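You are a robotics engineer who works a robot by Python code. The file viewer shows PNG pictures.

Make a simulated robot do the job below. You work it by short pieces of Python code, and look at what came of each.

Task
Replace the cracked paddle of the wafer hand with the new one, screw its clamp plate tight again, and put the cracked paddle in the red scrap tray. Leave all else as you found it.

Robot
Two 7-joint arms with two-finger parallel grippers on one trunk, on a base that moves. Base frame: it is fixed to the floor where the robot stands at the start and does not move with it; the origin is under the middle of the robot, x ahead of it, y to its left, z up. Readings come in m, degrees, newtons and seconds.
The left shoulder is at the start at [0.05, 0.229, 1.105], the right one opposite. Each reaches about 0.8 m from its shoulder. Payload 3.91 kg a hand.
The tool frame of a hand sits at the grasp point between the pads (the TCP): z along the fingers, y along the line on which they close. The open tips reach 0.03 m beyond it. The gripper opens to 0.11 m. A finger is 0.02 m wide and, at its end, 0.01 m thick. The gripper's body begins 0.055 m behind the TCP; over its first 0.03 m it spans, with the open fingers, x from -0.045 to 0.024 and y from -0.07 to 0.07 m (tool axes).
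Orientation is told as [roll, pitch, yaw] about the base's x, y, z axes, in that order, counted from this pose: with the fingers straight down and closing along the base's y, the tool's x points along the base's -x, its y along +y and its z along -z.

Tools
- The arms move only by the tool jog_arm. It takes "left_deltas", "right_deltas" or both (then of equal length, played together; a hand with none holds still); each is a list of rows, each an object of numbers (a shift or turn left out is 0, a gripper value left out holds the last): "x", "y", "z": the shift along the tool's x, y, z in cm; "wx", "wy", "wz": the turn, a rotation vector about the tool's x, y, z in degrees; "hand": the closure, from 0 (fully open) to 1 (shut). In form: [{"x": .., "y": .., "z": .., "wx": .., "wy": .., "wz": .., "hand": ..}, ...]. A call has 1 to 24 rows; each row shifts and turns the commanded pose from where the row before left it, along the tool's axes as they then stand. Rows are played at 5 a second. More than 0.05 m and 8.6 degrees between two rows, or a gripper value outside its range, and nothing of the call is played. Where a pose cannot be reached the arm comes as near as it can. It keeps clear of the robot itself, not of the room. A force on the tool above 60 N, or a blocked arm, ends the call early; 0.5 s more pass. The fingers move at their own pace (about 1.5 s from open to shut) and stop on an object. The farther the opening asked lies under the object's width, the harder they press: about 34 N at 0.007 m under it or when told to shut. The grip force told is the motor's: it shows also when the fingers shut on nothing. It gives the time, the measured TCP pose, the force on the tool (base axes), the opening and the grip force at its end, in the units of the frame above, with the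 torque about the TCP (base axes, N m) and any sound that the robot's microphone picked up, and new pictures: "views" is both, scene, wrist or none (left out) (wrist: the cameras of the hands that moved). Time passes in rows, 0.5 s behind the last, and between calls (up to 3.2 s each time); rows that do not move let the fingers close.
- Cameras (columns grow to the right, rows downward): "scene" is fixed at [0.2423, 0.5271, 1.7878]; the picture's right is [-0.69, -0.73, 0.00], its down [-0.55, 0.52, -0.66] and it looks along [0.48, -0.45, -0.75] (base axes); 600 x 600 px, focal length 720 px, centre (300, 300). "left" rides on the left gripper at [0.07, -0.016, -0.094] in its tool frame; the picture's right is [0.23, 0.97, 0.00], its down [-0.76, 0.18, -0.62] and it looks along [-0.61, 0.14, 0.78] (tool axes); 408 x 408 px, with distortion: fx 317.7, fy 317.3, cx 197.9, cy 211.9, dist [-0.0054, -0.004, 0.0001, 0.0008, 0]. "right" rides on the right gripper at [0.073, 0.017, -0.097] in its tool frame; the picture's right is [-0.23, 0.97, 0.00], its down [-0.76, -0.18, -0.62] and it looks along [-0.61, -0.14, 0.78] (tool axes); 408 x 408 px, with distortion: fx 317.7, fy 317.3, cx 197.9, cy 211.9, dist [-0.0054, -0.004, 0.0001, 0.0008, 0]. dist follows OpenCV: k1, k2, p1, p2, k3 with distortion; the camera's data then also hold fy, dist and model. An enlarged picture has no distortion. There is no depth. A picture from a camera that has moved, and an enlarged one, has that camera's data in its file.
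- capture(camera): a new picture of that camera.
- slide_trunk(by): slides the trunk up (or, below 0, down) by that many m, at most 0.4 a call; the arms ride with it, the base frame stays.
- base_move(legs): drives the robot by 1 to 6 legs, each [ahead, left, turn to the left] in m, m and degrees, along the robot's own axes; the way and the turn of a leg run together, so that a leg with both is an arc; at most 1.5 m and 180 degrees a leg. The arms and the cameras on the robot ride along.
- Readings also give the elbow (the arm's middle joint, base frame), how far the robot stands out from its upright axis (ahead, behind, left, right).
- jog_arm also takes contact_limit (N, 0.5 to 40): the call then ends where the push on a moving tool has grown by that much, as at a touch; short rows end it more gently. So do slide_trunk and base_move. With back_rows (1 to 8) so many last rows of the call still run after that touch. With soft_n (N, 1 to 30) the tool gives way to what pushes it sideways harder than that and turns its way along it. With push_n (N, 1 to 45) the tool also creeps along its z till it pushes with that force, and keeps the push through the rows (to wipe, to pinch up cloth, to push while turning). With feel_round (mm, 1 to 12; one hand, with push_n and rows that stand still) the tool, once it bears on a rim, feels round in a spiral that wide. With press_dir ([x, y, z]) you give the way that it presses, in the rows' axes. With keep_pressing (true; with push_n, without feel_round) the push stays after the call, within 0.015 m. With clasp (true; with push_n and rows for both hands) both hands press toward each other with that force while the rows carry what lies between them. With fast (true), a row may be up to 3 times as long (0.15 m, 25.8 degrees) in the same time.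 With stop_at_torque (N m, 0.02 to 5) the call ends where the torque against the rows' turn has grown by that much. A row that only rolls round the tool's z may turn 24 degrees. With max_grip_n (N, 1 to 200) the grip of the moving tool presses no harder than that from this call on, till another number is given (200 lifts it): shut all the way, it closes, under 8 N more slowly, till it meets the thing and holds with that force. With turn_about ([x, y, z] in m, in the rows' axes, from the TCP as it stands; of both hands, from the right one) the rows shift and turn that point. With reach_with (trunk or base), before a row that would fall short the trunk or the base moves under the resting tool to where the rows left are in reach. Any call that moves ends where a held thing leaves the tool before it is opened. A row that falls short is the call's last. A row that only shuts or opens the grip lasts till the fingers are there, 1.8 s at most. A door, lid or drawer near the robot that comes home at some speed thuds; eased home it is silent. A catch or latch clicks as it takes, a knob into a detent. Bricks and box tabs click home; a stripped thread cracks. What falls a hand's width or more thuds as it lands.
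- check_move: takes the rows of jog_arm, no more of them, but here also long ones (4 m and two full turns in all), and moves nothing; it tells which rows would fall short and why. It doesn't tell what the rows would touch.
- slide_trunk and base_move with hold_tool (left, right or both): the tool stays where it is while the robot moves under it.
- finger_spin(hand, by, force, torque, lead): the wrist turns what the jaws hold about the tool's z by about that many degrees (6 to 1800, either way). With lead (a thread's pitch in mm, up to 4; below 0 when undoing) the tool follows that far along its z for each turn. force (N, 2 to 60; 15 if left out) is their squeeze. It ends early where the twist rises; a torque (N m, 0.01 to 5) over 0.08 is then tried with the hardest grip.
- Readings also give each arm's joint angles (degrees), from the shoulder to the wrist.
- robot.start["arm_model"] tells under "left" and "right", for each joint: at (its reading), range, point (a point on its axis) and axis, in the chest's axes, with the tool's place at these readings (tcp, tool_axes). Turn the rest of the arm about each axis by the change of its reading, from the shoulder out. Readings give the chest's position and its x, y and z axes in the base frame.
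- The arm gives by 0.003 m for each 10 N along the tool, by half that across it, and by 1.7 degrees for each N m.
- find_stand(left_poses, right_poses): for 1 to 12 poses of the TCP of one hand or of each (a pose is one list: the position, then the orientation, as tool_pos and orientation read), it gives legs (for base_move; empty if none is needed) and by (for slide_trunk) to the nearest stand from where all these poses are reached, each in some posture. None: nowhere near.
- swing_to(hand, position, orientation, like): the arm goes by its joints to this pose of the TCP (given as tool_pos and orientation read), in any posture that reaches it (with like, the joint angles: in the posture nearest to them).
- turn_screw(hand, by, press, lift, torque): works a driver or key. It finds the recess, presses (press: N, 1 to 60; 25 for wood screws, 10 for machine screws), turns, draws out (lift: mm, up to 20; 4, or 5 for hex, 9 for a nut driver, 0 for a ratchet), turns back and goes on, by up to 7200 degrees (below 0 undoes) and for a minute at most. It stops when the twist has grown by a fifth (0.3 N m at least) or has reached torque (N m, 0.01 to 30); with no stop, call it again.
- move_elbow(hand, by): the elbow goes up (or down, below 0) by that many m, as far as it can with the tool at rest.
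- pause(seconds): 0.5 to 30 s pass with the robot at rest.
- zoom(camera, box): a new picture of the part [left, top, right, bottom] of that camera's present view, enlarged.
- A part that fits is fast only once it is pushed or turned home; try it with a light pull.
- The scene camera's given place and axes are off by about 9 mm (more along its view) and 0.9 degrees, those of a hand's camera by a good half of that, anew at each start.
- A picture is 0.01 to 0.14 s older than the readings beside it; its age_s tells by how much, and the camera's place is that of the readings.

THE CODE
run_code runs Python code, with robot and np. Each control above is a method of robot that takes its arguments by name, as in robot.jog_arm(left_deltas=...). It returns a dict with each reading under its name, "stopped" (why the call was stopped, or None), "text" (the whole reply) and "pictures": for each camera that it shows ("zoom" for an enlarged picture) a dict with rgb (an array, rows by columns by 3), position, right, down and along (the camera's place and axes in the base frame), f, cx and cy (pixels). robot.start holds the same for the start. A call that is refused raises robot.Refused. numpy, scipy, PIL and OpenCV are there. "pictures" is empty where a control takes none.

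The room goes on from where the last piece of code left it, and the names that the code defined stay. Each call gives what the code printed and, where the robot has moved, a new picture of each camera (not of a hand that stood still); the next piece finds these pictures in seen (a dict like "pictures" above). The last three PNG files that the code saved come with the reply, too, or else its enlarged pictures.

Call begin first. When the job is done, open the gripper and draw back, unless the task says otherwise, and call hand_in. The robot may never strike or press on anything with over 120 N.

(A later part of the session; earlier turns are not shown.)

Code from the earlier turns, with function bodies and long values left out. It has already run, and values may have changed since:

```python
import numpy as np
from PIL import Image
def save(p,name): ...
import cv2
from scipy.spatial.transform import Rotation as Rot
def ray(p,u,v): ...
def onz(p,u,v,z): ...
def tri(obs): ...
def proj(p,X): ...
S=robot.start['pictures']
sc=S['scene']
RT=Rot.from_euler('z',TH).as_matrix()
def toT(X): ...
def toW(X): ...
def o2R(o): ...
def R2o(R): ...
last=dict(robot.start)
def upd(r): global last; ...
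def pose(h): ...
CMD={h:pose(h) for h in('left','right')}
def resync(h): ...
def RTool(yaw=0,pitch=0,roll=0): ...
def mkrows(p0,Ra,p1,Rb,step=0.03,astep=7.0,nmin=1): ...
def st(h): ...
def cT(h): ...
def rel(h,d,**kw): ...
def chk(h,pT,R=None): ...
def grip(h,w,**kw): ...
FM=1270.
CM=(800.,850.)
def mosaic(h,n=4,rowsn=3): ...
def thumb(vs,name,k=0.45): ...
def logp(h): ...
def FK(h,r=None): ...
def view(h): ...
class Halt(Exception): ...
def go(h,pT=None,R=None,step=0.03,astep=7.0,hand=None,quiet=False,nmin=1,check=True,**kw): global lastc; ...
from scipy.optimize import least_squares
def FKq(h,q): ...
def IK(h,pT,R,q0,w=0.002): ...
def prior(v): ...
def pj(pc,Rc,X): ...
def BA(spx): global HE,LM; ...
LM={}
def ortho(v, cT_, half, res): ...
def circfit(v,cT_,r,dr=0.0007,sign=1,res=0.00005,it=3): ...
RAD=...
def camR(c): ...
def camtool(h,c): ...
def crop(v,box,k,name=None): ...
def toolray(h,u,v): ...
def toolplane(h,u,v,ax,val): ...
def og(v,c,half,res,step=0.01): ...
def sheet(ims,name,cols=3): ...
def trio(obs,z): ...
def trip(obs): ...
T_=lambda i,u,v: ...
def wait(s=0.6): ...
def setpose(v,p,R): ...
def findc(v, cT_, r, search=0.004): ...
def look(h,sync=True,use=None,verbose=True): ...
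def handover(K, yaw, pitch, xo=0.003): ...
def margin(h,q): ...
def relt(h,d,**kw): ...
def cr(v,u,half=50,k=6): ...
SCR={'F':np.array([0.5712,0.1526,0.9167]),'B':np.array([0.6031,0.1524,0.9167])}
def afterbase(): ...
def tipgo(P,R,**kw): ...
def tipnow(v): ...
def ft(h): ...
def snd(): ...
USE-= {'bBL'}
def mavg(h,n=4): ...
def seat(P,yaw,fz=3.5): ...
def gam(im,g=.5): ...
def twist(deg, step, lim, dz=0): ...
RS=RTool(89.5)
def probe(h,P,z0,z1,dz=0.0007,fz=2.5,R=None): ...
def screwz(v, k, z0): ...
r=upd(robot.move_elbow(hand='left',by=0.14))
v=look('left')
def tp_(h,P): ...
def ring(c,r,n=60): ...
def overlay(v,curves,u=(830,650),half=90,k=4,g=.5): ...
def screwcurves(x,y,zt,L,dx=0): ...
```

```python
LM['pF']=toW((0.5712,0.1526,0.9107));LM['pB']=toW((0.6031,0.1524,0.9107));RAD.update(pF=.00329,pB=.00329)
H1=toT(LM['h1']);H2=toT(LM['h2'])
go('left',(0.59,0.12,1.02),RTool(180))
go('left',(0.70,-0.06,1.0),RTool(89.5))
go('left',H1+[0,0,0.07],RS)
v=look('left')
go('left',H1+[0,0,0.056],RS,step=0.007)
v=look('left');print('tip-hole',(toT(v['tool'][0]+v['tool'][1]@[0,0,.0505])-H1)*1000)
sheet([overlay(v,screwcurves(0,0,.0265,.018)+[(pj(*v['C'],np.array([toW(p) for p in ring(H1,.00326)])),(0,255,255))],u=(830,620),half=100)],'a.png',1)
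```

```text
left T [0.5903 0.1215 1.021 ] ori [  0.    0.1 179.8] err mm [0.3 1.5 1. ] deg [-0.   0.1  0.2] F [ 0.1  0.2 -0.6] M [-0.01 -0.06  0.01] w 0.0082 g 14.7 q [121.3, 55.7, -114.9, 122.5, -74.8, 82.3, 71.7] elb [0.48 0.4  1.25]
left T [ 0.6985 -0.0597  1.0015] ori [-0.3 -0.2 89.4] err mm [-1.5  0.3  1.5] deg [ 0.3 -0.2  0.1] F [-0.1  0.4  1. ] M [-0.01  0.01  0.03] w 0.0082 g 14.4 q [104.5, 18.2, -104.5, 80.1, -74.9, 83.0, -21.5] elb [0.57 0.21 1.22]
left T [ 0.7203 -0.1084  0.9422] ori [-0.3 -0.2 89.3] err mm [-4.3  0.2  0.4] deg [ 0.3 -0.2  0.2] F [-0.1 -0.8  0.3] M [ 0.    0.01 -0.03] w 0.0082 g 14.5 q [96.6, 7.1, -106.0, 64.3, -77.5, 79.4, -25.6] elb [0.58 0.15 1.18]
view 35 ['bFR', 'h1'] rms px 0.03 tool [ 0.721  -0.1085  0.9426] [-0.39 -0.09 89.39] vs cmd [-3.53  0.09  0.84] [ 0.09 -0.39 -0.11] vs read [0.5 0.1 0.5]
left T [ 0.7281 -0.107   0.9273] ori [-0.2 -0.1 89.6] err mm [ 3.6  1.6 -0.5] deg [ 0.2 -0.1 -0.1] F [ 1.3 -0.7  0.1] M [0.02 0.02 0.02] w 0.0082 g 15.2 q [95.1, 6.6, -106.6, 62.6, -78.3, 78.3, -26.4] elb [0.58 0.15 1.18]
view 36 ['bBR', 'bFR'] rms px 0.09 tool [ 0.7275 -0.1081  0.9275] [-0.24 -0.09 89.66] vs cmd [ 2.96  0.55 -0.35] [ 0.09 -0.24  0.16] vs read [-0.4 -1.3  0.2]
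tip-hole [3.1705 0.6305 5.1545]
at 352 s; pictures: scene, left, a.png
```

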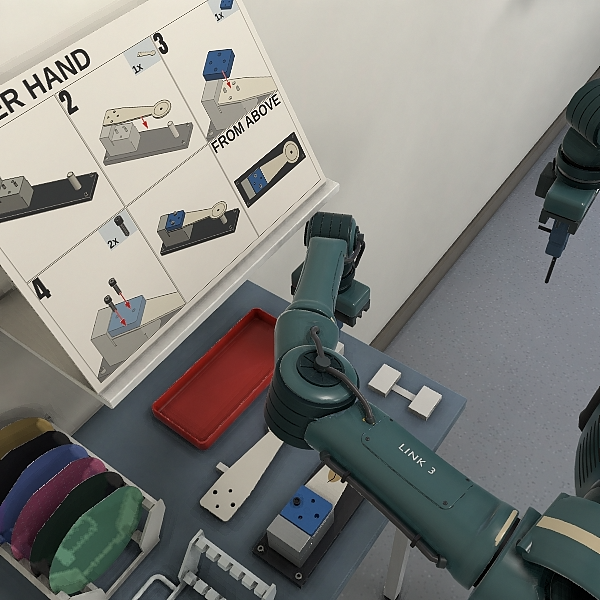

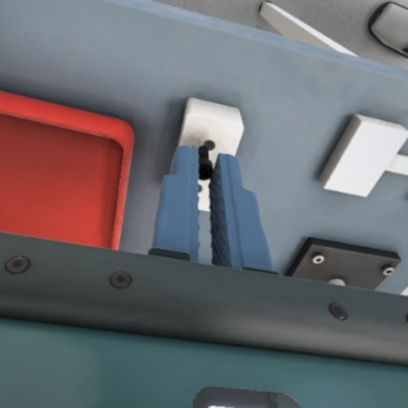

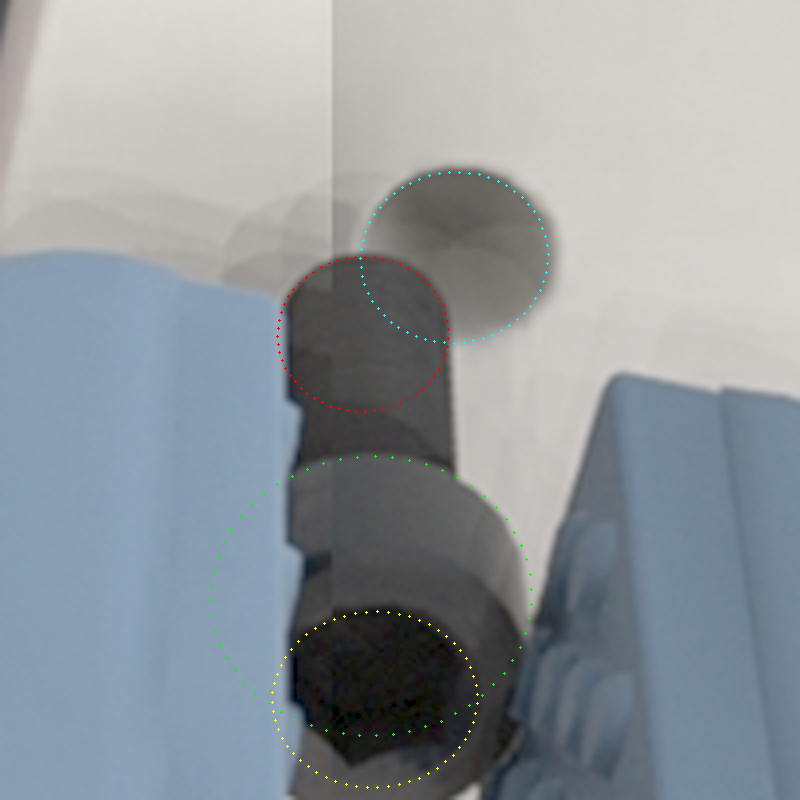

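```python
def servo(h,P,R,off=(0,0,0),tol=0.0004,n=4):
    # bring the tool point off to P
    off=np.array(off,float)
    for i in range(n):
        go(h,np.array(P)-toT(R@off),R,quiet=True,step=0.01)
        v=look(h,verbose=False);p,Q=v['tool'];e=toT(p+Q@off)-P
        print('servo',list(v['ob']),'err mm',np.round(e*1000,2),'ori',np.round(R2o(RT.T@Q),2))
        CMD[h]=(p+Q@off-CMD[h][1]@off,CMD[h][1])
        if np.linalg.norm(e[:2])<tol and abs(e[2])<0.001:break
    return v
STIP=np.array([0,0,.0505])
v=servo('left',H1+[0,0,0.005],RS,STIP)
def holeov(v,H,r=.00326): return overlay(v,screwcurves(0,0,.0265,.018)+[(pj(*v['C'],np.array([toW(p) for p in ring(H,r)])),(0,255,255))],u=(830,620),half=100)
sheet([holeov(v,H1)],'a.png',1)
```

```text
servo ['bBR', 'bFR'] err mm [ 0.77 -0.03  0.36] ori [-0.25 -0.11 89.65]
servo ['bBR', 'bFR'] err mm [-0.62  0.34  0.26] ori [-0.23 -0.1  89.66]
servo ['bFR'] err mm [ 0.75 -0.28  0.12] ori [-0.21 -0.09 89.61]
servo ['bBR', 'bFR'] err mm [-0.24 -0.46 -0.98] ori [-0.27 -0.09 89.64]
at 357 s; pictures: scene, left, a.png
```

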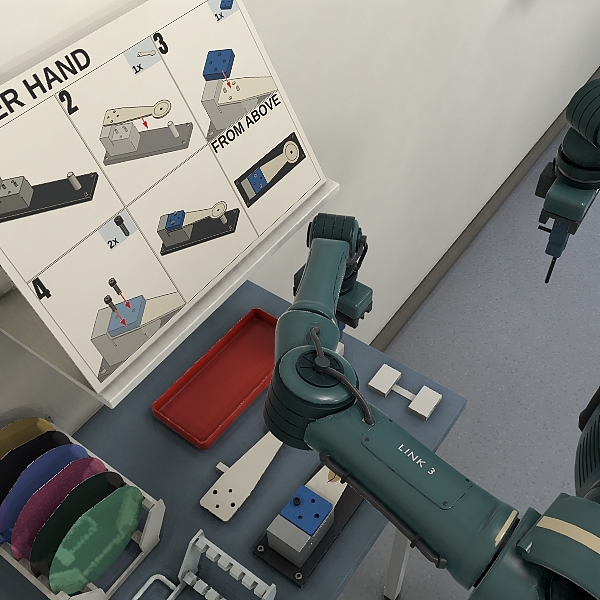

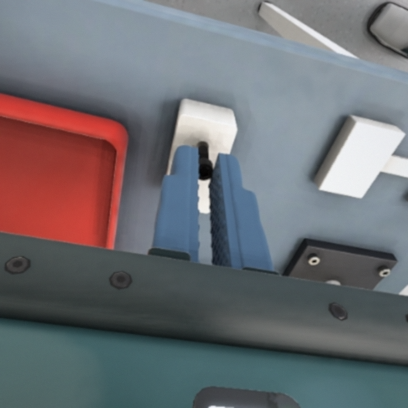

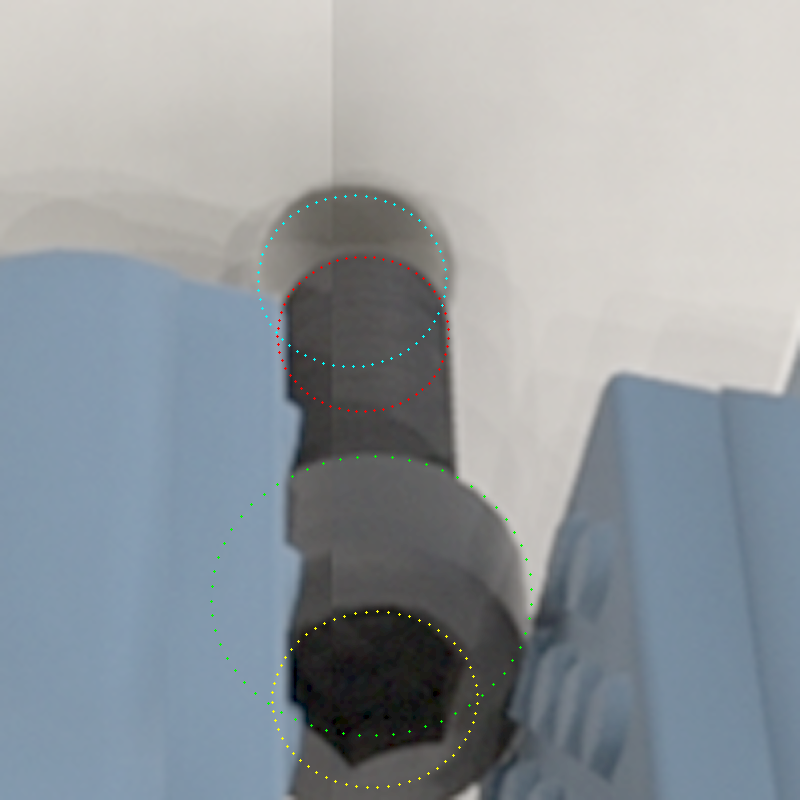

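```python
p=cT('left');print(p)
P=p+[0.0001,0.0001,0]
o=probe('left',P,0.9240,0.9170,dz=0.001,fz=2.0)
```

```text
[ 0.7243 -0.1091  0.9263]
0.924 [ 0.3426 -0.1718 -0.15  ] [ 0.03  0.05 -0.01]
0.923 [-0.0889 -0.186  -0.28  ] [ 0.02 -0.01 -0.06]
0.922 [-0.0087 -0.2432 -0.15  ] [ 0.02 -0.02  0.01]
0.921 [ 0.0635  0.2116 -0.18  ] [0.03 0.01 0.01]
0.92 [0.1747 0.0563 0.13  ] [ 0.02 -0.04  0.  ]
0.919 [ 0.1574 -0.43   -0.17  ] [-0.02  0.02  0.  ]
0.918 [ 0.0998 -0.0611  0.22  ] [-0.01  0.02  0.01]
0.917 [-0.2681 -0.4149 -0.16  ] [0.03 0.   0.01]
at 365 s; pictures: scene, left
```

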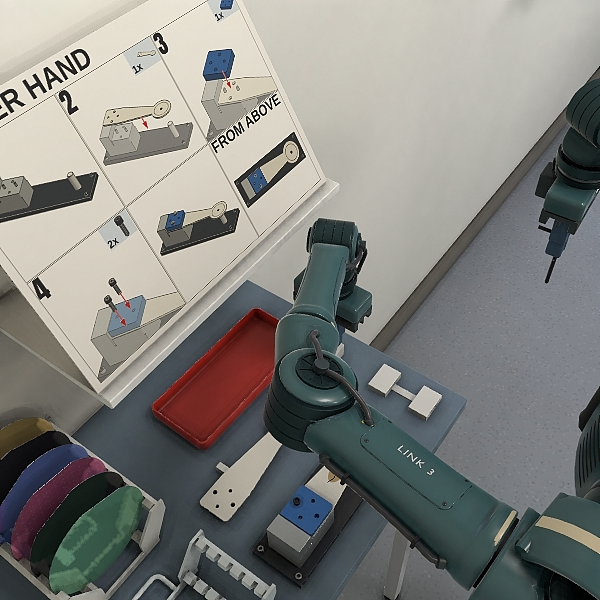

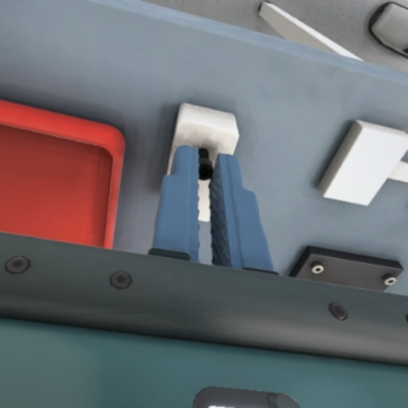

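```python
o=probe('left',P,0.9155,0.9030,dz=0.0015,fz=1.5)
ZH=o[-1][0]
grip('left',0.018)
rel('left',[0,0,0.03],step=0.01)
v=look('left');Image.fromarray(gam(v['img'][200:800,550:1150],.7)).save('a.png')
```

```text
0.9155 [-0.096  -0.5723  0.1   ] [ 0.01  0.02 -0.02]
0.914 [-0.0239 -0.1176 -0.05  ] [-0.03 -0.03  0.04]
0.9125 [ 0.1435  0.1035 -0.15  ] [-0.05 -0.02  0.02]
0.911 [-0.0103 -0.151  -0.38  ] [ 0.02 -0.01 -0.02]
0.9095 [-0.0784  0.0159 -0.06  ] [ 0.01 -0.02  0.  ]
0.908 [-0.0618  0.2983  0.37  ] [0.   0.01 0.  ]
0.9065 [ 0.3433  0.0322 -0.3   ] [ 0.    0.   -0.04]
0.905 [ 0.0473  0.0822 -0.12  ] [-0.01 -0.04  0.01]
0.9035 [0.1422 0.2976 0.71  ] [ 0.   -0.03  0.01]
left T [ 0.7254 -0.1081  0.9045] ori [-0.2 -0.1 89.6] err mm [1.  0.9 1. ] deg [ 0.2 -0.1 -0.1] F [-0.3  0.1 -0.9] M [-0.01  0.02 -0.01] w 0.0176 g 0.2 q [92.9, 6.5, -107.5, 63.0, -79.7, 76.1, -25.7] elb [0.58 0.15 1.16]
left T [ 0.7243 -0.1069  0.9346] ori [-0.2 -0.1 89.6] err mm [-0.   2.1  1.1] deg [ 0.2 -0.1 -0.1] F [-1.3 -0.3 -0.3] M [ 0.02 -0.05 -0.02] w 0.0176 g 0.0 q [97.0, 6.7, -108.5, 64.1, -76.0, 77.4, -25.8] elb [0.58 0.15 1.19]
view 41 ['bFR', 'h2'] rms px 0.05 tool [ 0.7239 -0.1082  0.9338] [-0.26 -0.07 89.73] vs cmd [-0.45  0.75  0.32] [ 0.07 -0.26  0.23] vs read [-0.5 -1.4 -0.7]
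at 376 s; pictures: scene, left, a.png
```

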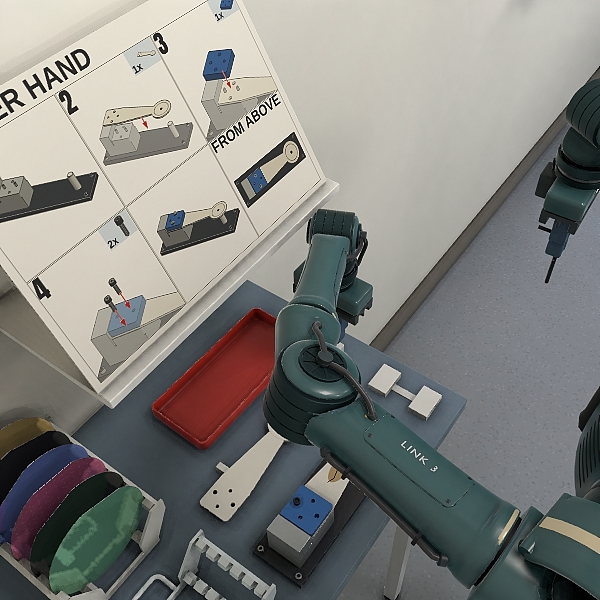

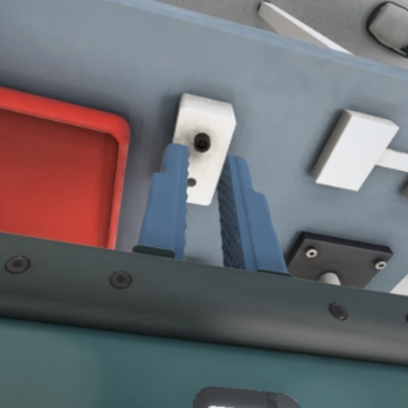

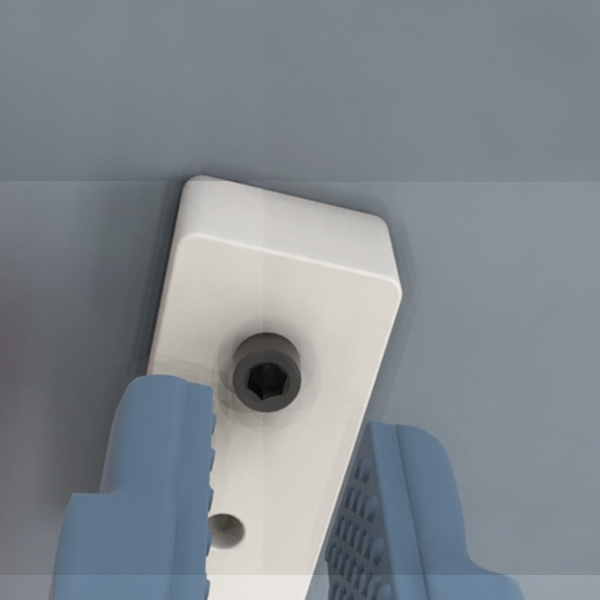

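```python
USE|={'pF'};USE-={'h1'}
rel('left',[0,0,0.06])
go('left',SCR['B']+[0,0,0.075],RS)
v=look('left')
v=servo('left',SCR['B']+[0,0,0.034],RS,tol=.0005)
go('left',(*SCR['B'][:2],0.9440),RS,step=0.003,contact_limit=4)
r=upd(robot.finger_spin(hand='left',by=-720,lead=-1.0,force=15));print(r['stopped'],snd(),r['time_s']);st('left')
r=upd(robot.move_elbow(hand='left',by=0.12));st('left')
resync('left');CMD['left']=(CMD['left'][0],RS)
v=look('left');print(screwz(v,'B',0.919))
Image.fromarray(gam(v['img'][400:900,600:1200],.7)).save('a.png')
```

```text
STOPPED stopped in row 2 (left hand): the arm was blocked (hand on something outside); the commanded pose is now the measured one
left T [ 0.7156 -0.1091  0.9557] ori [ 0.4 -0.7 88.6] err mm [0. 0. 0.] deg [0. 0. 0.] F [-0.6  0.1  0.5] M [-0.04  0.02 -0.02] w 0.0176 g 0.1 q [99.0, 6.8, -107.3, 65.1, -74.7, 80.2, -25.9] elb [0.58 0.15 1.19]
Traceback (most recent call last):
  File "code56", line 3, in <module>
    rel('left',[0,0,0.06])
    ~~~^^^^^^^^^^^^^^^^^^^
  File "code6", line 40, in rel
    def rel(h,d,**kw): return go(h,cT(h)+np.array(d,float),**kw)
                              ~~^^^^^^^^^^^^^^^^^^^^^^^^^^^^^^^^
  File "code13", line 19, in go
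    if 'contact_limit' not in kw: raise Halt('stopped')
                                  ^^^^^^^^^^^^^^^^^^^^^
Halt: stopped
at 377 s; hardest press of base, trunk or arm so far: 39 N; pictures: scene, left
```

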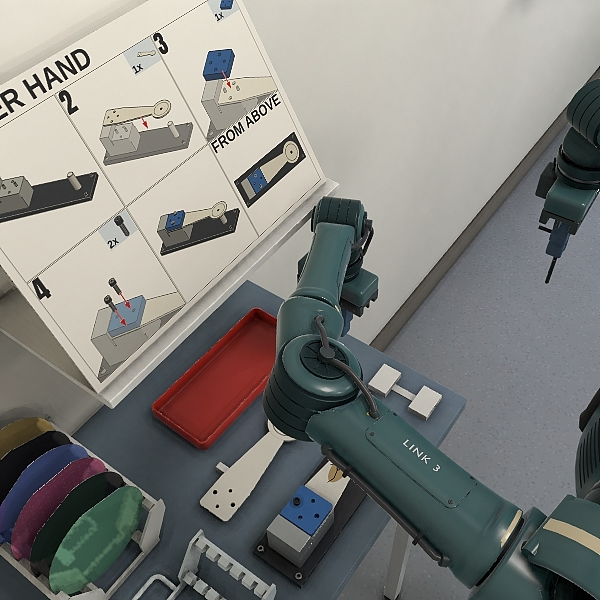

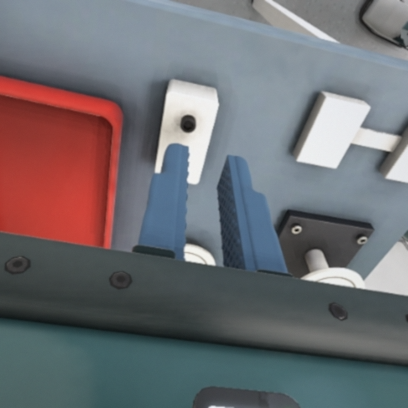

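```python
print(last['text'])
rel('left',[-0.03,0,0],step=0.01,contact_limit=8)
go('left',(0.62,-0.06,0.99),RS)
r=robot.zoom(camera='scene',box=[0,0,400,420]);save(r['pictures']['zoom'],'a.png')
a=S['scene']['rgb'].astype(int);b=robot.capture(camera='scene')['pictures']['scene']['rgb'].astype(int)
Image.fromarray(np.clip(np.abs(a-b)*3,0,255).astype(np.uint8)).save('b.png')
```

```text
time_s: 376.9
left_tool_pos: [0.723, 0.0358, 0.9557]
left_orientation: [0.4, -0.7, 100.1]
left_ft_force: [-0.6, 0.0, 0.5]
left_moment: [-0.04, 0.01, -0.02]
left_width: 0.0176
left_grasp_force: 0.1
left_joint angles: [99.0, 6.8, -107.3, 65.1, -74.7, 80.2, -25.9]
left_elbow: [0.5402, 0.2617, 1.1942]
right_tool_pos: [0.5224, -0.1818, 1.1178]
right_orientation: [0.0, 0.0, 14.0]
right_ft_force: [0.3, 0.1, -0.6]
right_moment: [-0.01, 0.02, -0.04]
right_width: 0.0045
right_grasp_force: 34.1
right_joint angles: [127.3, 54.1, -99.7, 123.7, -60.3, 95.4, -123.3]
right_elbow: [0.4089, -0.4576, 1.2718]
left joints allow a turn about the tool's z of: [140.0, -210.0]
the left wrist leant on something, up to 50 N
trunk travel left (down, up): [-0.372, 0.131]
robot x, y, heading: [0.1894, 0.0082, 1.6]
stands out: [0.597, 0.295, 0.317, 0.531]
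chest position: [0.1863, 0.0055, 1.153]
chest axes: [[0.9996, 0.0289, 0.0015], [-0.0289, 0.9996, -0.0002], [-0.0015, 0.0002, 1.0]]
hardest press of base, trunk or arm so far: 39 N
stops so far: 1
stopped in row 2 (left hand): the arm was blocked (hand on something outside); the commanded pose is now the measured one
left T [ 0.688  -0.1088  0.9551] ori [ 0.5 -0.8 88.6] err mm [ 2.4  0.3 -0.6] deg [-0.1 -0.1 -0. ] F [-0.6  0.1  0.5] M [-0.01  0.02 -0.01] w 0.0176 g 0.0 q [100.4, 9.2, -107.4, 74.2, -75.4, 78.9, -19.5] elb [0.58 0.16 1.2 ]
left T [ 0.6224 -0.0602  0.9889] ori [-0.3 -0.1 89.8] err mm [ 2.4 -0.2 -1.1] deg [ 0.3 -0.1 -0.3] F [ 0.4 -0.1 -0.5] M [-0.02 -0.03 -0.02] w 0.0176 g 0.1 q [107.2, 21.5, -106.1, 99.1, -75.6, 78.5, -6.5] elb [0.57 0.23 1.23]
at 379 s; hardest press of base, trunk or arm so far: 39 N; pictures: scene, left, a.png, b.png
```

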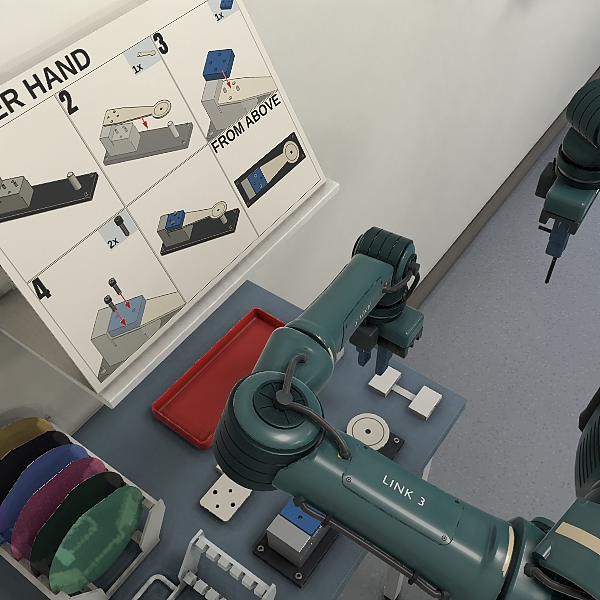

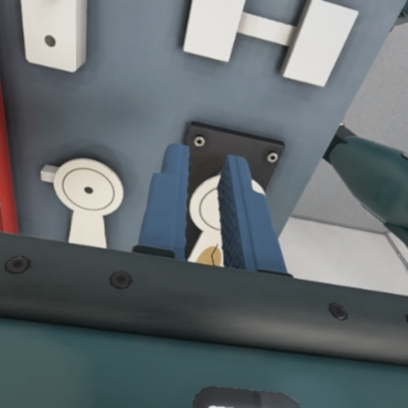

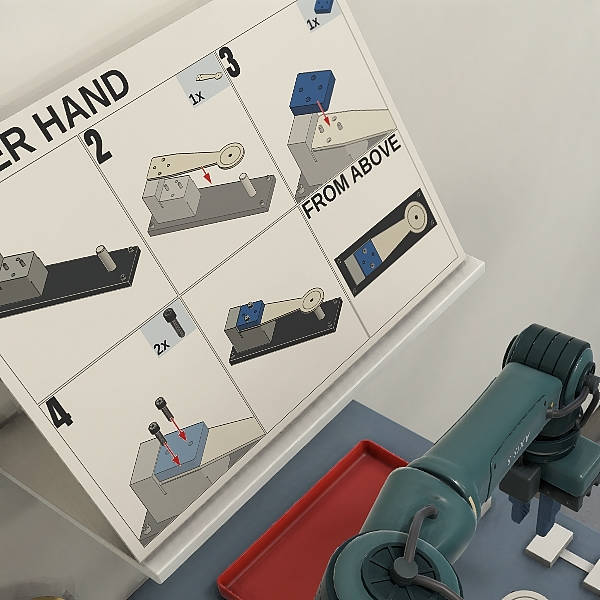

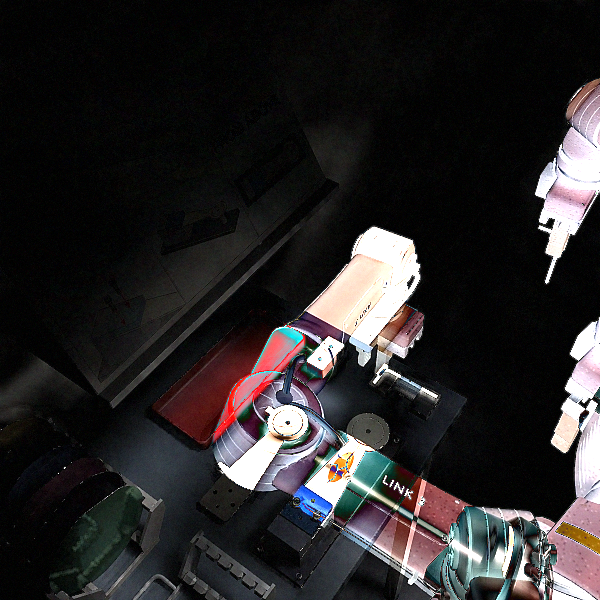

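```python
go('left',(0.60,0.0,1.08),RTool(20))
go('left',(0.64,0.0,1.17),RTool(-15,-55))
v=look('left',sync=False);Image.fromarray(v['img']).save('a.png')
# scene camera from landmarks (start picture)
sp=dict(od=(367.9,431.1),nd=(287.8,422.5),h1=(330.9,346.6),h2=(320.1,359.0),bFR=(396.4,440.6),bFL=(298.4,576.4),bBL=(260.6,548.3),dR=(313.0,500.8),dL=(300.3,517.5),nB=(215.3,492.0),nF=(232.8,504.7))
def fs(x):
    Rc=camR(sc)@Rot.from_rotvec(np.radians(x[3:])).as_matrix();d=(np.array([LM[k] for k in sp])-sc['position']-x[:3]/1000)@Rc
    return np.r_[((300+719.9*d[:,:2]/d[:,2:])-np.array(list(sp.values()))).ravel()/.3,x[:3]/15,x[3:]/1]
s=least_squares(fs,np.zeros(6),loss='soft_l1');print(s.x,np.round(s.fun[:-6]*.3,1))
Rc=camR(sc)@Rot.from_rotvec(np.radians(s.x[3:])).as_matrix();SC=dict(position=sc['position']+s.x[:3]/1000,right=Rc[:,0],down=Rc[:,1],along=Rc[:,2],f=719.9,cx=300.,cy=300.)
for z in(1.05,1.1,1.15,1.2):print(z,toT(onz(SC,339,184,z)),toT(onz(SC,110,403,z)))
```

```text
left T [ 0.6009 -0.0003  1.0795] ori [ 0.   0.  20.4] err mm [ 0.9 -0.3 -0.5] deg [ 0.   0.  -0.4] F [-0.5 -0.2 -0.2] M [-0.01  0.01  0.01] w 0.0176 g 0.0 q [113.0, 33.5, -95.3, 107.0, -69.5, 91.6, -76.9] elb [0.54 0.29 1.26]
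left T [ 0.6415 -0.0002  1.1695] ori [ -0.2 -54.9 -14.5] err mm [ 1.5 -0.2 -0.5] deg [-0.2  0.1 -0.3] F [ 0.2 -0.2  0.3] M [-0.   -0.01 -0.02] w 0.0176 g 0.0 q [123.8, 42.0, -96.2, 130.6, -115.2, 81.2, -92.1] elb [0.51 0.34 1.28]
view 42 [] rms px -1.00 tool [ 0.6408 -0.0001  1.1698] [  0.  -54.8 -14.5] vs cmd [ 0.78 -0.05 -0.25] [0.05 0.19 0.5 ] vs read [-0.8  0.1  0.3]
[-0.7366  9.6124  2.3514 -0.3349 -1.1022  0.4835] [ 0.1  0.4 -0.   0.  -0.   0.  -0.   0.   0.1 -0.4  0.2 -0.7 -0.1  0.5 -0.1  0.1  0.   0.  -0.3 -0.   0.1 -0.2]
1.05 [ 0.8201 -0.2698  1.05  ] [0.8239 0.2297 1.05  ]
1.1 [ 0.7879 -0.2193  1.1   ] [0.7914 0.2465 1.1   ]
1.15 [ 0.7558 -0.1688  1.15  ] [0.759  0.2632 1.15  ]
1.2 [ 0.7236 -0.1183  1.2   ] [0.7266 0.28   1.2   ]
at 385 s; hardest press of base, trunk or arm so far: 39 N; pictures: scene, left, a.png
```

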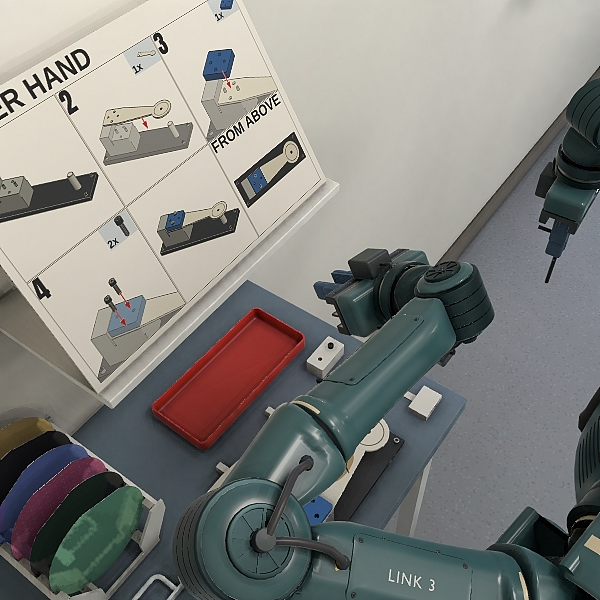

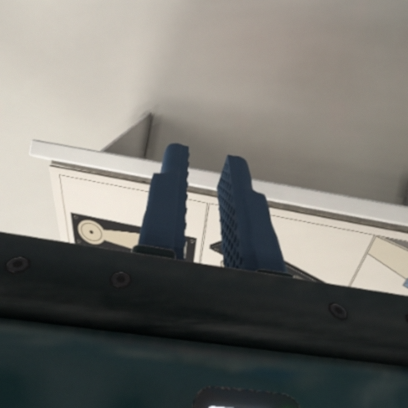

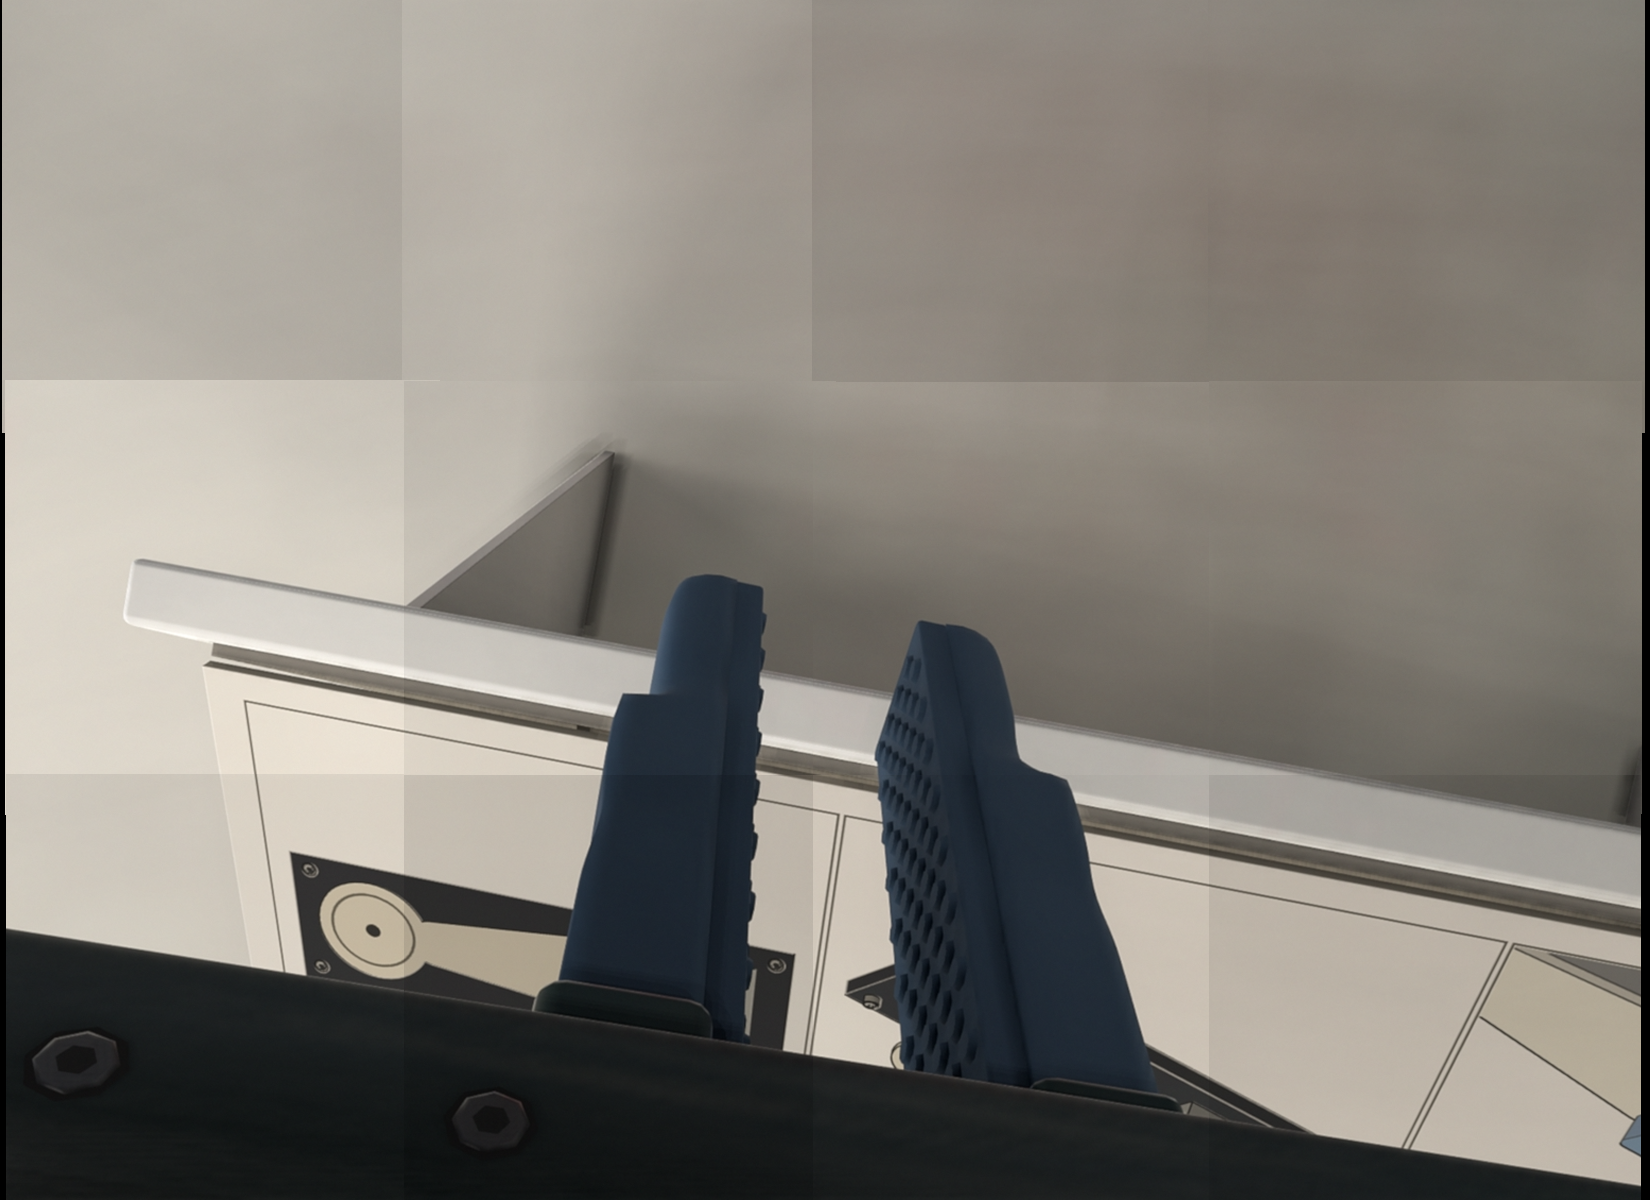

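```python
def vcam(v):
    pc,Rc=v['C'];return dict(position=pc,right=Rc[:,0],down=Rc[:,1],along=Rc[:,2],f=FM,cx=CM[0],cy=CM[1])
c42=vcam(v)
for n,a,b in[('top front',(339.5,181.5),(123,622)),('bottom front',(339,190.5),(135,559)),('board corner',(325,179),(203,666))]:
    X,e=tri([(SC,*a),(c42,*b)]);print(n,toT(X),e)
def onx(p,u,v,x):
    o,d=ray(p,u,v);o=toT(o);d=toT(d);return o+d*(x-o[0])/d[0]
for x in(0.93,0.95,0.97): print('bracket foot',onx(c42,610,452,x),onx(c42,1640,750,x))
print('ledge',onx(c42,1640,828,0.755),onx(c42,1640,905,0.755),onx(c42,800,677,0.755))
print('wall by table back edge',toT(onz(SC,247.5,281,0.8475)))
for x in (0.76,0.78,0.8):print('bracket front',onx(c42,415,606,x))
r=robot.zoom(camera='scene',box=[270,140,370,240]);save(r['pictures']['zoom'],'a.png')
r=robot.zoom(camera='scene',box=[0,280,160,440]);save(r['pictures']['zoom'],'b.png')
```

```text
top front [ 0.7532 -0.1637  1.1581] [1.42, 1.42]
bottom front [ 0.7517 -0.1616  1.1448] [0.88, 0.88]
board corner [ 0.7685 -0.1531  1.1634] [0.18, 0.18]
bracket foot [ 0.93   -0.123   1.0659] [0.93   0.2167 1.1073]
bracket foot [ 0.95   -0.1294  1.0611] [0.95   0.2264 1.1045]
bracket foot [ 0.97   -0.1359  1.0563] [0.97   0.2361 1.1017]
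ledge [0.755  0.1347 1.1456] [0.755  0.1375 1.1593] [ 0.755  -0.0215  1.1447]
wall by table back edge [ 0.9383 -0.1614  0.8475]
bracket front [ 0.76   -0.1037  1.1434]
bracket front [ 0.78   -0.1129  1.1416]
bracket front [ 0.8    -0.1221  1.1398]
at 385 s; hardest press of base, trunk or arm so far: 39 N; pictures: a.png, b.png
```

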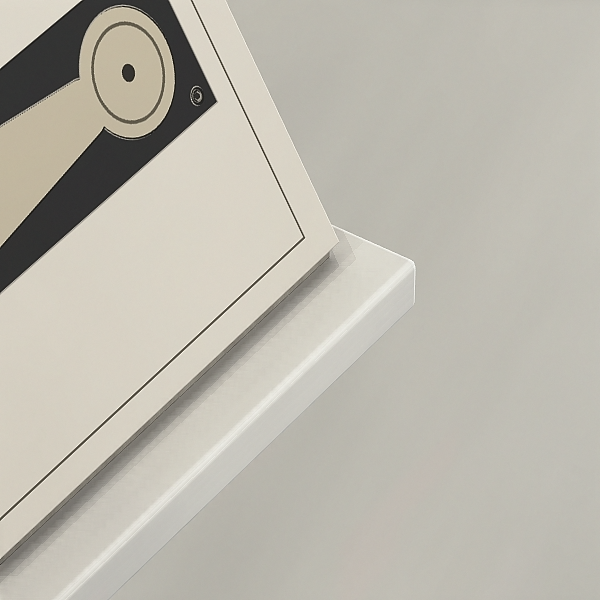

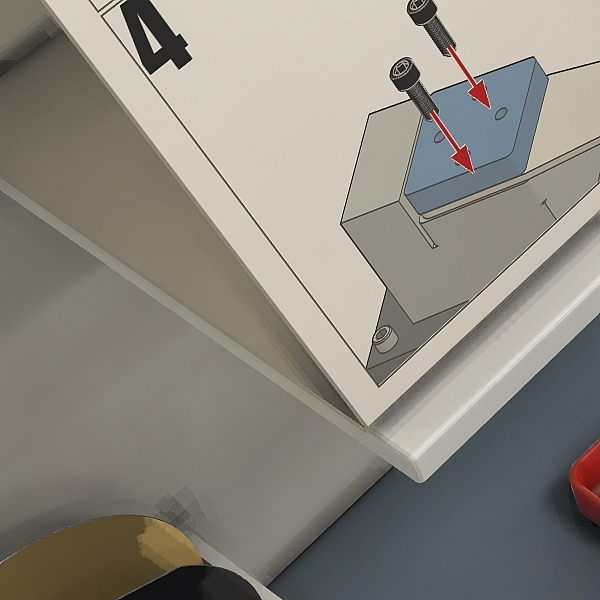

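```python
def ledge(P):
    dx=max(0.752+0.4*max(0,P[2]-1.17)-P[0],0);dz=max(1.144-P[2],0);dy=max(-0.163-P[1],P[1]-0.265,0);return float(np.sqrt(dx*dx+dy*dy+dz*dz))
def clear(p,R): return min(ledge(toT(p+R@[0,0,-0.19])),ledge(toT(p+R@[0,0,-0.13])),ledge(toT(p+R@[0.079,0,-0.105]))+0.015,*[ledge(toT(p+R@[0,s,-0.07]))+0.02 for s in(-.07,.07)])
def upd(r):
    global last
    last={**last,**{k:v for k,v in r.items() if k not in('pictures',)}}
    for l in r['text'].split('\n'):
        if 'leant' in l or 'thud' in l or 'crack' in l or 'click' in l or 'sound' in l: print('!!',l)
    return r
_go=go
def go(h,pT=None,R=None,minclear=0.06,**kw):
    p0,Ra=CMD[h];p1=p0 if pT is None else toW(pT);Rb=Ra if R is None else R;rv=Rot.from_matrix(Ra.T@Rb).as_rotvec()
    c=[clear(p0+(p1-p0)*s,Ra@Rot.from_rotvec(rv*s).as_matrix()) for s in np.linspace(0,1,21)]
    if min(c[1:])<min(minclear,c[0]-0.0005): raise Halt('ledge clearance %.3f'%min(c))
    return _go(h,pT,R,**kw)
go('left',(0.60,0.05,1.08),RTool(20))
go('left',SCR['B']+[0,0,0.075],RS)
v=look('left')
v=servo('left',SCR['B']+[0,0,0.034],RS,tol=.0005)
go('left',(*SCR['B'][:2],0.9440),RS,step=0.003,contact_limit=4)
Image.fromarray(gam(v['img'][400:900,600:1200],.7)).save('a.png')
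```

```text
left T [0.601  0.0499 1.0806] ori [-0.2 -0.2 20.2] err mm [ 1.  -0.1  0.6] deg [ 0.2 -0.2 -0.2] F [-0.6 -0.2 -1.1] M [-0.05 -0.03 -0.02] w 0.0176 g 0.0 q [114.0, 42.9, -96.0, 112.2, -70.0, 93.0, -81.1] elb [0.52 0.34 1.25]
left T [0.6034 0.1531 0.9912] ori [-0.   0.2 89.8] err mm [ 0.3  0.7 -0.5] deg [ 0.   0.2 -0.3] F [-0.9  0.5  0.8] M [0.02 0.02 0.01] w 0.0176 g 0.0 q [110.4, 62.6, -108.0, 121.5, -82.0, 85.1, -23.3] elb [0.47 0.42 1.2 ]
view 43 ['dL', 'dR', 'nB', 'nF', 'nL', 'nR', 'pF'] rms px 0.23 tool [0.6041 0.1516 0.991 ] [-0.16  0.14 89.55] vs cmd [ 0.96 -0.8  -0.72] [-0.14 -0.16  0.06] vs read [ 0.3 -1.2 -0.6]
servo ['dR', 'nB', 'nF', 'nL', 'nR', 'pF'] err mm [ 0.25 -0.17 -0.32] ori [-0.19  0.16 89.54]
left T [0.6023 0.1527 0.9447] ori [-0.1  0.1 89.5] err mm [-0.8  0.3  0.7] deg [ 0.1  0.1 -0. ] F [0.3 0.3 0.2] M [0.   0.   0.03] w 0.0176 g 0.0 q [105.9, 62.3, -112.4, 121.9, -88.1, 78.9, -22.7] elb [0.47 0.42 1.19]
at 393 s; hardest press of base, trunk or arm so far: 39 N; pictures: scene, left, a.png
```

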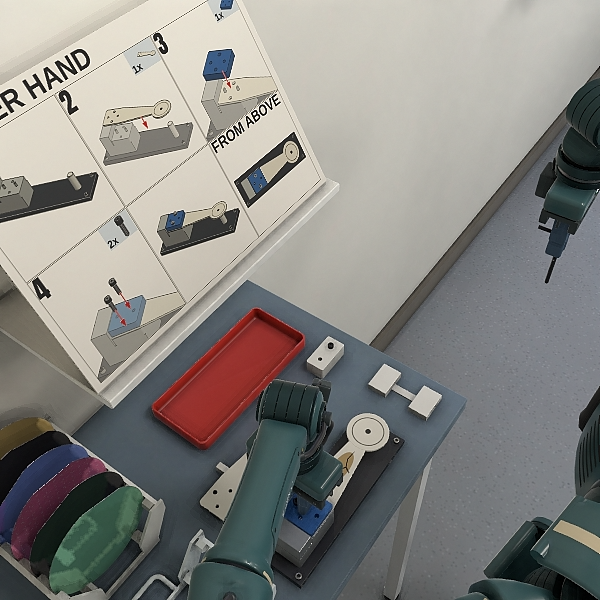

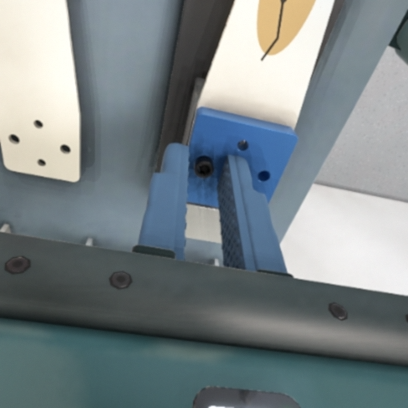

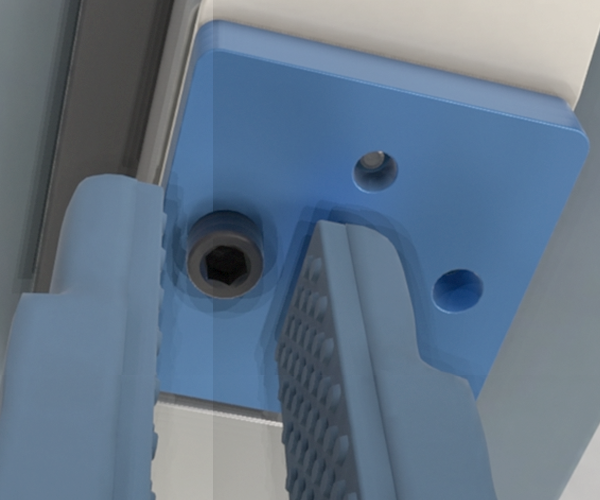

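```python
r=upd(robot.finger_spin(hand='left',by=-720,lead=-1.0,force=15));print(r['stopped'],snd(),r['time_s']);st('left')
r=upd(robot.move_elbow(hand='left',by=0.12));st('left')
resync('left');CMD['left']=(CMD['left'][0],RS)
v=look('left');zb=screwz(v,'B',0.919);print(zb)
go('left',(*SCR['B'][:2],zb[0][2]+0.0265),RS)
r=upd(robot.finger_spin(hand='left',by=-1440,lead=-1.0,force=15));print(r['stopped'],snd(),r['time_s']);st('left')
r=robot.zoom(camera='left',box=[140,100,280,240]);save(r['pictures']['zoom'],'a.png')
```

```text
None ['hardest press of base, trunk or arm so far: 39 N', 'stops so far: 1', 'fingers rolled: -720.0', 'strokes: 6'] 447.9
left T [0.6032 0.1525 0.9475] ori [ 0.4 -0.2 90.2] err mm [0.1 0.1 3.5] deg [-0.4 -0.2 -0.7] F [ 0.4  0.4 -0.9] M [-0.01 -0.01 -0.03] w 0.0168 g 0.0 q [68.1, 61.7, -67.8, 121.4, -97.0, 97.9, -22.5] elb [0.47 0.42 1.1 ]
left T [0.6031 0.1526 0.9477] ori [ 0.4 -0.2 90.2] err mm [0.  0.2 3.7] deg [-0.4 -0.2 -0.7] F [-0.2  0.2  0.2] M [ 0.05  0.02 -0.03] w 0.0168 g 0.1 q [115.2, 59.6, -122.6, 121.5, -84.3, 75.0, -22.3] elb [0.48 0.41 1.22]
view 45 ['dR', 'nB', 'nF', 'nL', 'nR', 'pF'] rms px 0.23 tool [0.6031 0.1525 0.9466] [ 0.25 -0.22 90.39] vs cmd [-0.01 -0.13 -1.05] [0.22 0.25 0.89] vs read [-0.1 -0.  -1. ]
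(array([0.6031, 0.1524, 0.919 ]), np.float64(0.003125262476199765), 4.6919068365987536e-05)
left T [0.6032 0.1527 0.9457] ori [ 0.4 -0.2 90.2] err mm [0.1 0.3 0.2] deg [-0.4 -0.2 -0.7] F [-0.4  0.3  0.2] M [ 0.01 -0.    0.  ] w 0.0168 g 0.1 q [114.9, 59.6, -122.6, 121.5, -84.5, 74.9, -22.3] elb [0.48 0.41 1.21]
it has come off its thread and is still held ['hardest press of base, trunk or arm so far: 39 N', 'stops so far: 1', 'fingers rolled: -1070.0', 'strokes: 7', 'stopped: it has come off its thread and is still held'] 516.7
left T [0.6019 0.1525 0.9536] ori [  0.2  -0.4 -98.6] err mm [-1.2  0.1  8.1] deg [  -0.6    0.3 -171.9] F [-0.2 -0.8 -1.1] M [0.01 0.03 0.  ] w 0.0086 g 17.8 q [60.8, 60.3, -57.4, 122.1, -98.5, 102.6, 148.1] elb [0.47 0.41 1.08]
at 517 s; hardest press of base, trunk or arm so far: 39 N; pictures: scene, left, a.png
```

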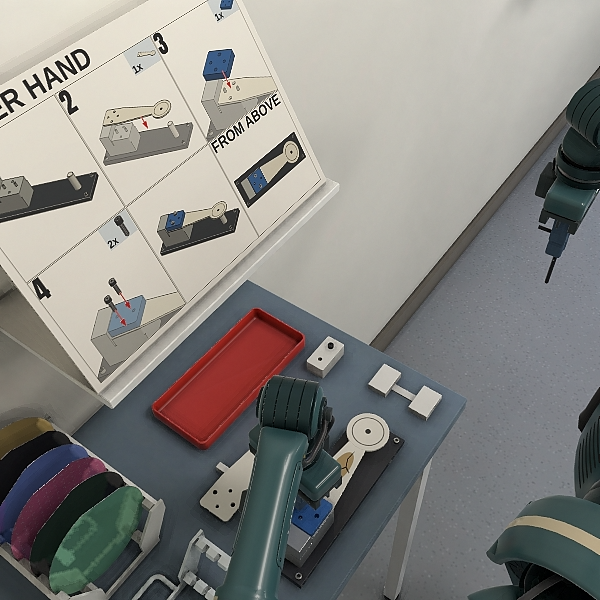

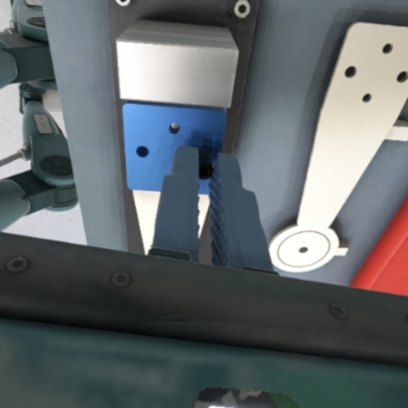

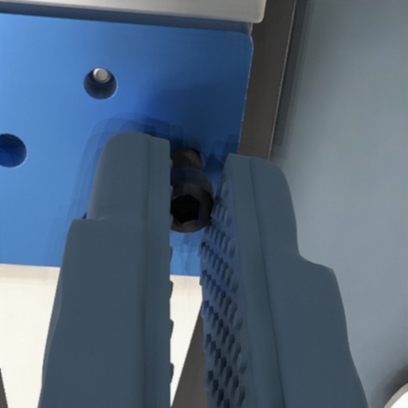

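```python
resync('left');CMD['left']=(CMD['left'][0],o2R([0,0,last['left_orientation'][2]]))
for i in range(3):
    rel('left',[0,0,0.005],quiet=True);print(ft('left'))
rel('left',[0,0,0.02])
r=upd(robot.move_elbow(hand='left',by=0.11));st('left')
USE|={'pB'}
v=look('left');ims=[overlay(v,screwcurves(0,0,.0265,.018))]
def lean(R,deg): return RT@Rot.from_euler('y',-deg,degrees=True).as_matrix()@RT.T@R
go('left',(0.61,0.10,1.01),RTool(180))
go('left',(0.66,-0.07,0.98),RS)
go('left',(0.67,H2[1],0.929),lean(RS,4))
v=look('left')
Rl=lean(RS,4)
go('left',H2+[0,0,0.005]-toT(Rl@STIP),Rl,step=0.01,minclear=0.045);print('clear',clear(*CMD['left']))
v=look('left');print('tip-hole',(toT(v['tool'][0]+v['tool'][1]@STIP)-H2)*1000)
sheet([holeov(v,H2)],'a.png',1);sheet(ims,'b.png',1)
```

```text
(array([ 0.6677,  0.2723, -0.1   ]), array([0.006 , 0.0294, 0.    ]))
(array([ 0.5099, -0.0017,  0.2   ]), array([ 0.  ,  0.  , -0.01]))
(array([-0.5896, -0.3903,  0.3   ]), array([ 0.0452,  0.0214, -0.02  ]))
left T [0.6025 0.1523 0.9886] ori [  0.3  -0.4 -98.6] err mm [ 0.6 -0.1  0. ] deg [-0.3 -0.4 -0. ] F [-1.   0.8 -0.8] M [ 0.   -0.03  0.02] w 0.0086 g 17.4 q [66.9, 60.0, -57.0, 121.8, -93.2, 106.2, 149.3] elb [0.47 0.41 1.09]
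left T [0.6025 0.1526 0.9884] ori [  0.3  -0.4 -98.6] err mm [ 0.6  0.2 -0.2] deg [-0.3 -0.4 -0. ] F [ 0.3 -0.5 -0.2] M [-0.01  0.01 -0.01] w 0.0086 g 17.8 q [108.6, 63.2, -106.5, 121.8, -82.8, 85.3, 148.5] elb [0.47 0.43 1.2 ]
view 46 ['dL', 'dR', 'nB', 'nL', 'nR', 'nd', 'pB', 'pF'] rms px 0.28 tool [0.6031 0.1527 0.9883] [  0.34  -0.38 -98.54] vs cmd [ 1.22  0.2  -0.33] [-0.42 -0.28  0.06] vs read [ 0.6  0.1 -0.2]
left T [0.6088 0.1014 1.0105] ori [  0.4   0.  180. ] err mm [-1.2  1.4  0.5] deg [-0.4  0.  -0. ] F [ 0.6  0.7 -0.2] M [0.   0.02 0.01] w 0.0086 g 17.8 q [108.4, 53.0, -102.4, 117.8, -79.0, 86.6, 73.2] elb [0.5  0.39 1.21]
left T [ 0.6609 -0.0705  0.9825] ori [-0.3  0.5 89.6] err mm [ 0.9 -0.5  2.5] deg [ 0.3  0.5 -0.1] F [-0.  -0.1  0.2] M [-0.02 -0.03  0.  ] w 0.0086 g 17.6 q [98.1, 20.2, -97.1, 89.5, -82.5, 85.2, -12.1] elb [0.58 0.22 1.19]
left T [ 0.6686 -0.0787  0.9313] ori [-4.2  0.4 89.5] err mm [-1.4 -0.   2.3] deg [ 0.2  0.4 -0. ] F [ 0.3  0.5 -0.1] M [-0.03 -0.    0.03] w 0.0086 g 17.9 q [93.9, 18.2, -100.8, 88.6, -90.1, 79.4, -10.2] elb [0.58 0.21 1.17]
view 47 ['bBR', 'bFR', 'h2'] rms px 0.11 tool [ 0.6685 -0.0788  0.9315] [-4.25  0.44 89.66] vs cmd [-1.53 -0.14  2.52] [-0.48 -0.24  0.16] vs read [ 0.1 -0.2 -0.2]
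left T [ 0.7218 -0.0788  0.9279] ori [-4.2  0.4 89.6] err mm [ 0.5 -0.1  0.7] deg [ 0.2  0.4 -0.1] F [-0.5  0.1  0.3] M [ 0.01 -0.   -0.04] w 0.0086 g 17.9 q [92.3, 15.0, -100.2, 74.7, -89.0, 79.5, -20.8] elb [0.58 0.19 1.16]
clear 0.051747259208957994
view 48 ['bBR'] rms px 0.01 tool [ 0.721  -0.0796  0.9271] [-4.2   0.31 89.52] vs cmd [-0.31 -0.99 -0.02] [-0.35 -0.2   0.02] vs read [-0.5 -0.8 -0.7]
tip-hole [-0.1313 -1.2922  4.9957]
at 531 s; hardest press of base, trunk or arm so far: 39 N; pictures: scene, left, a.png, b.png
```

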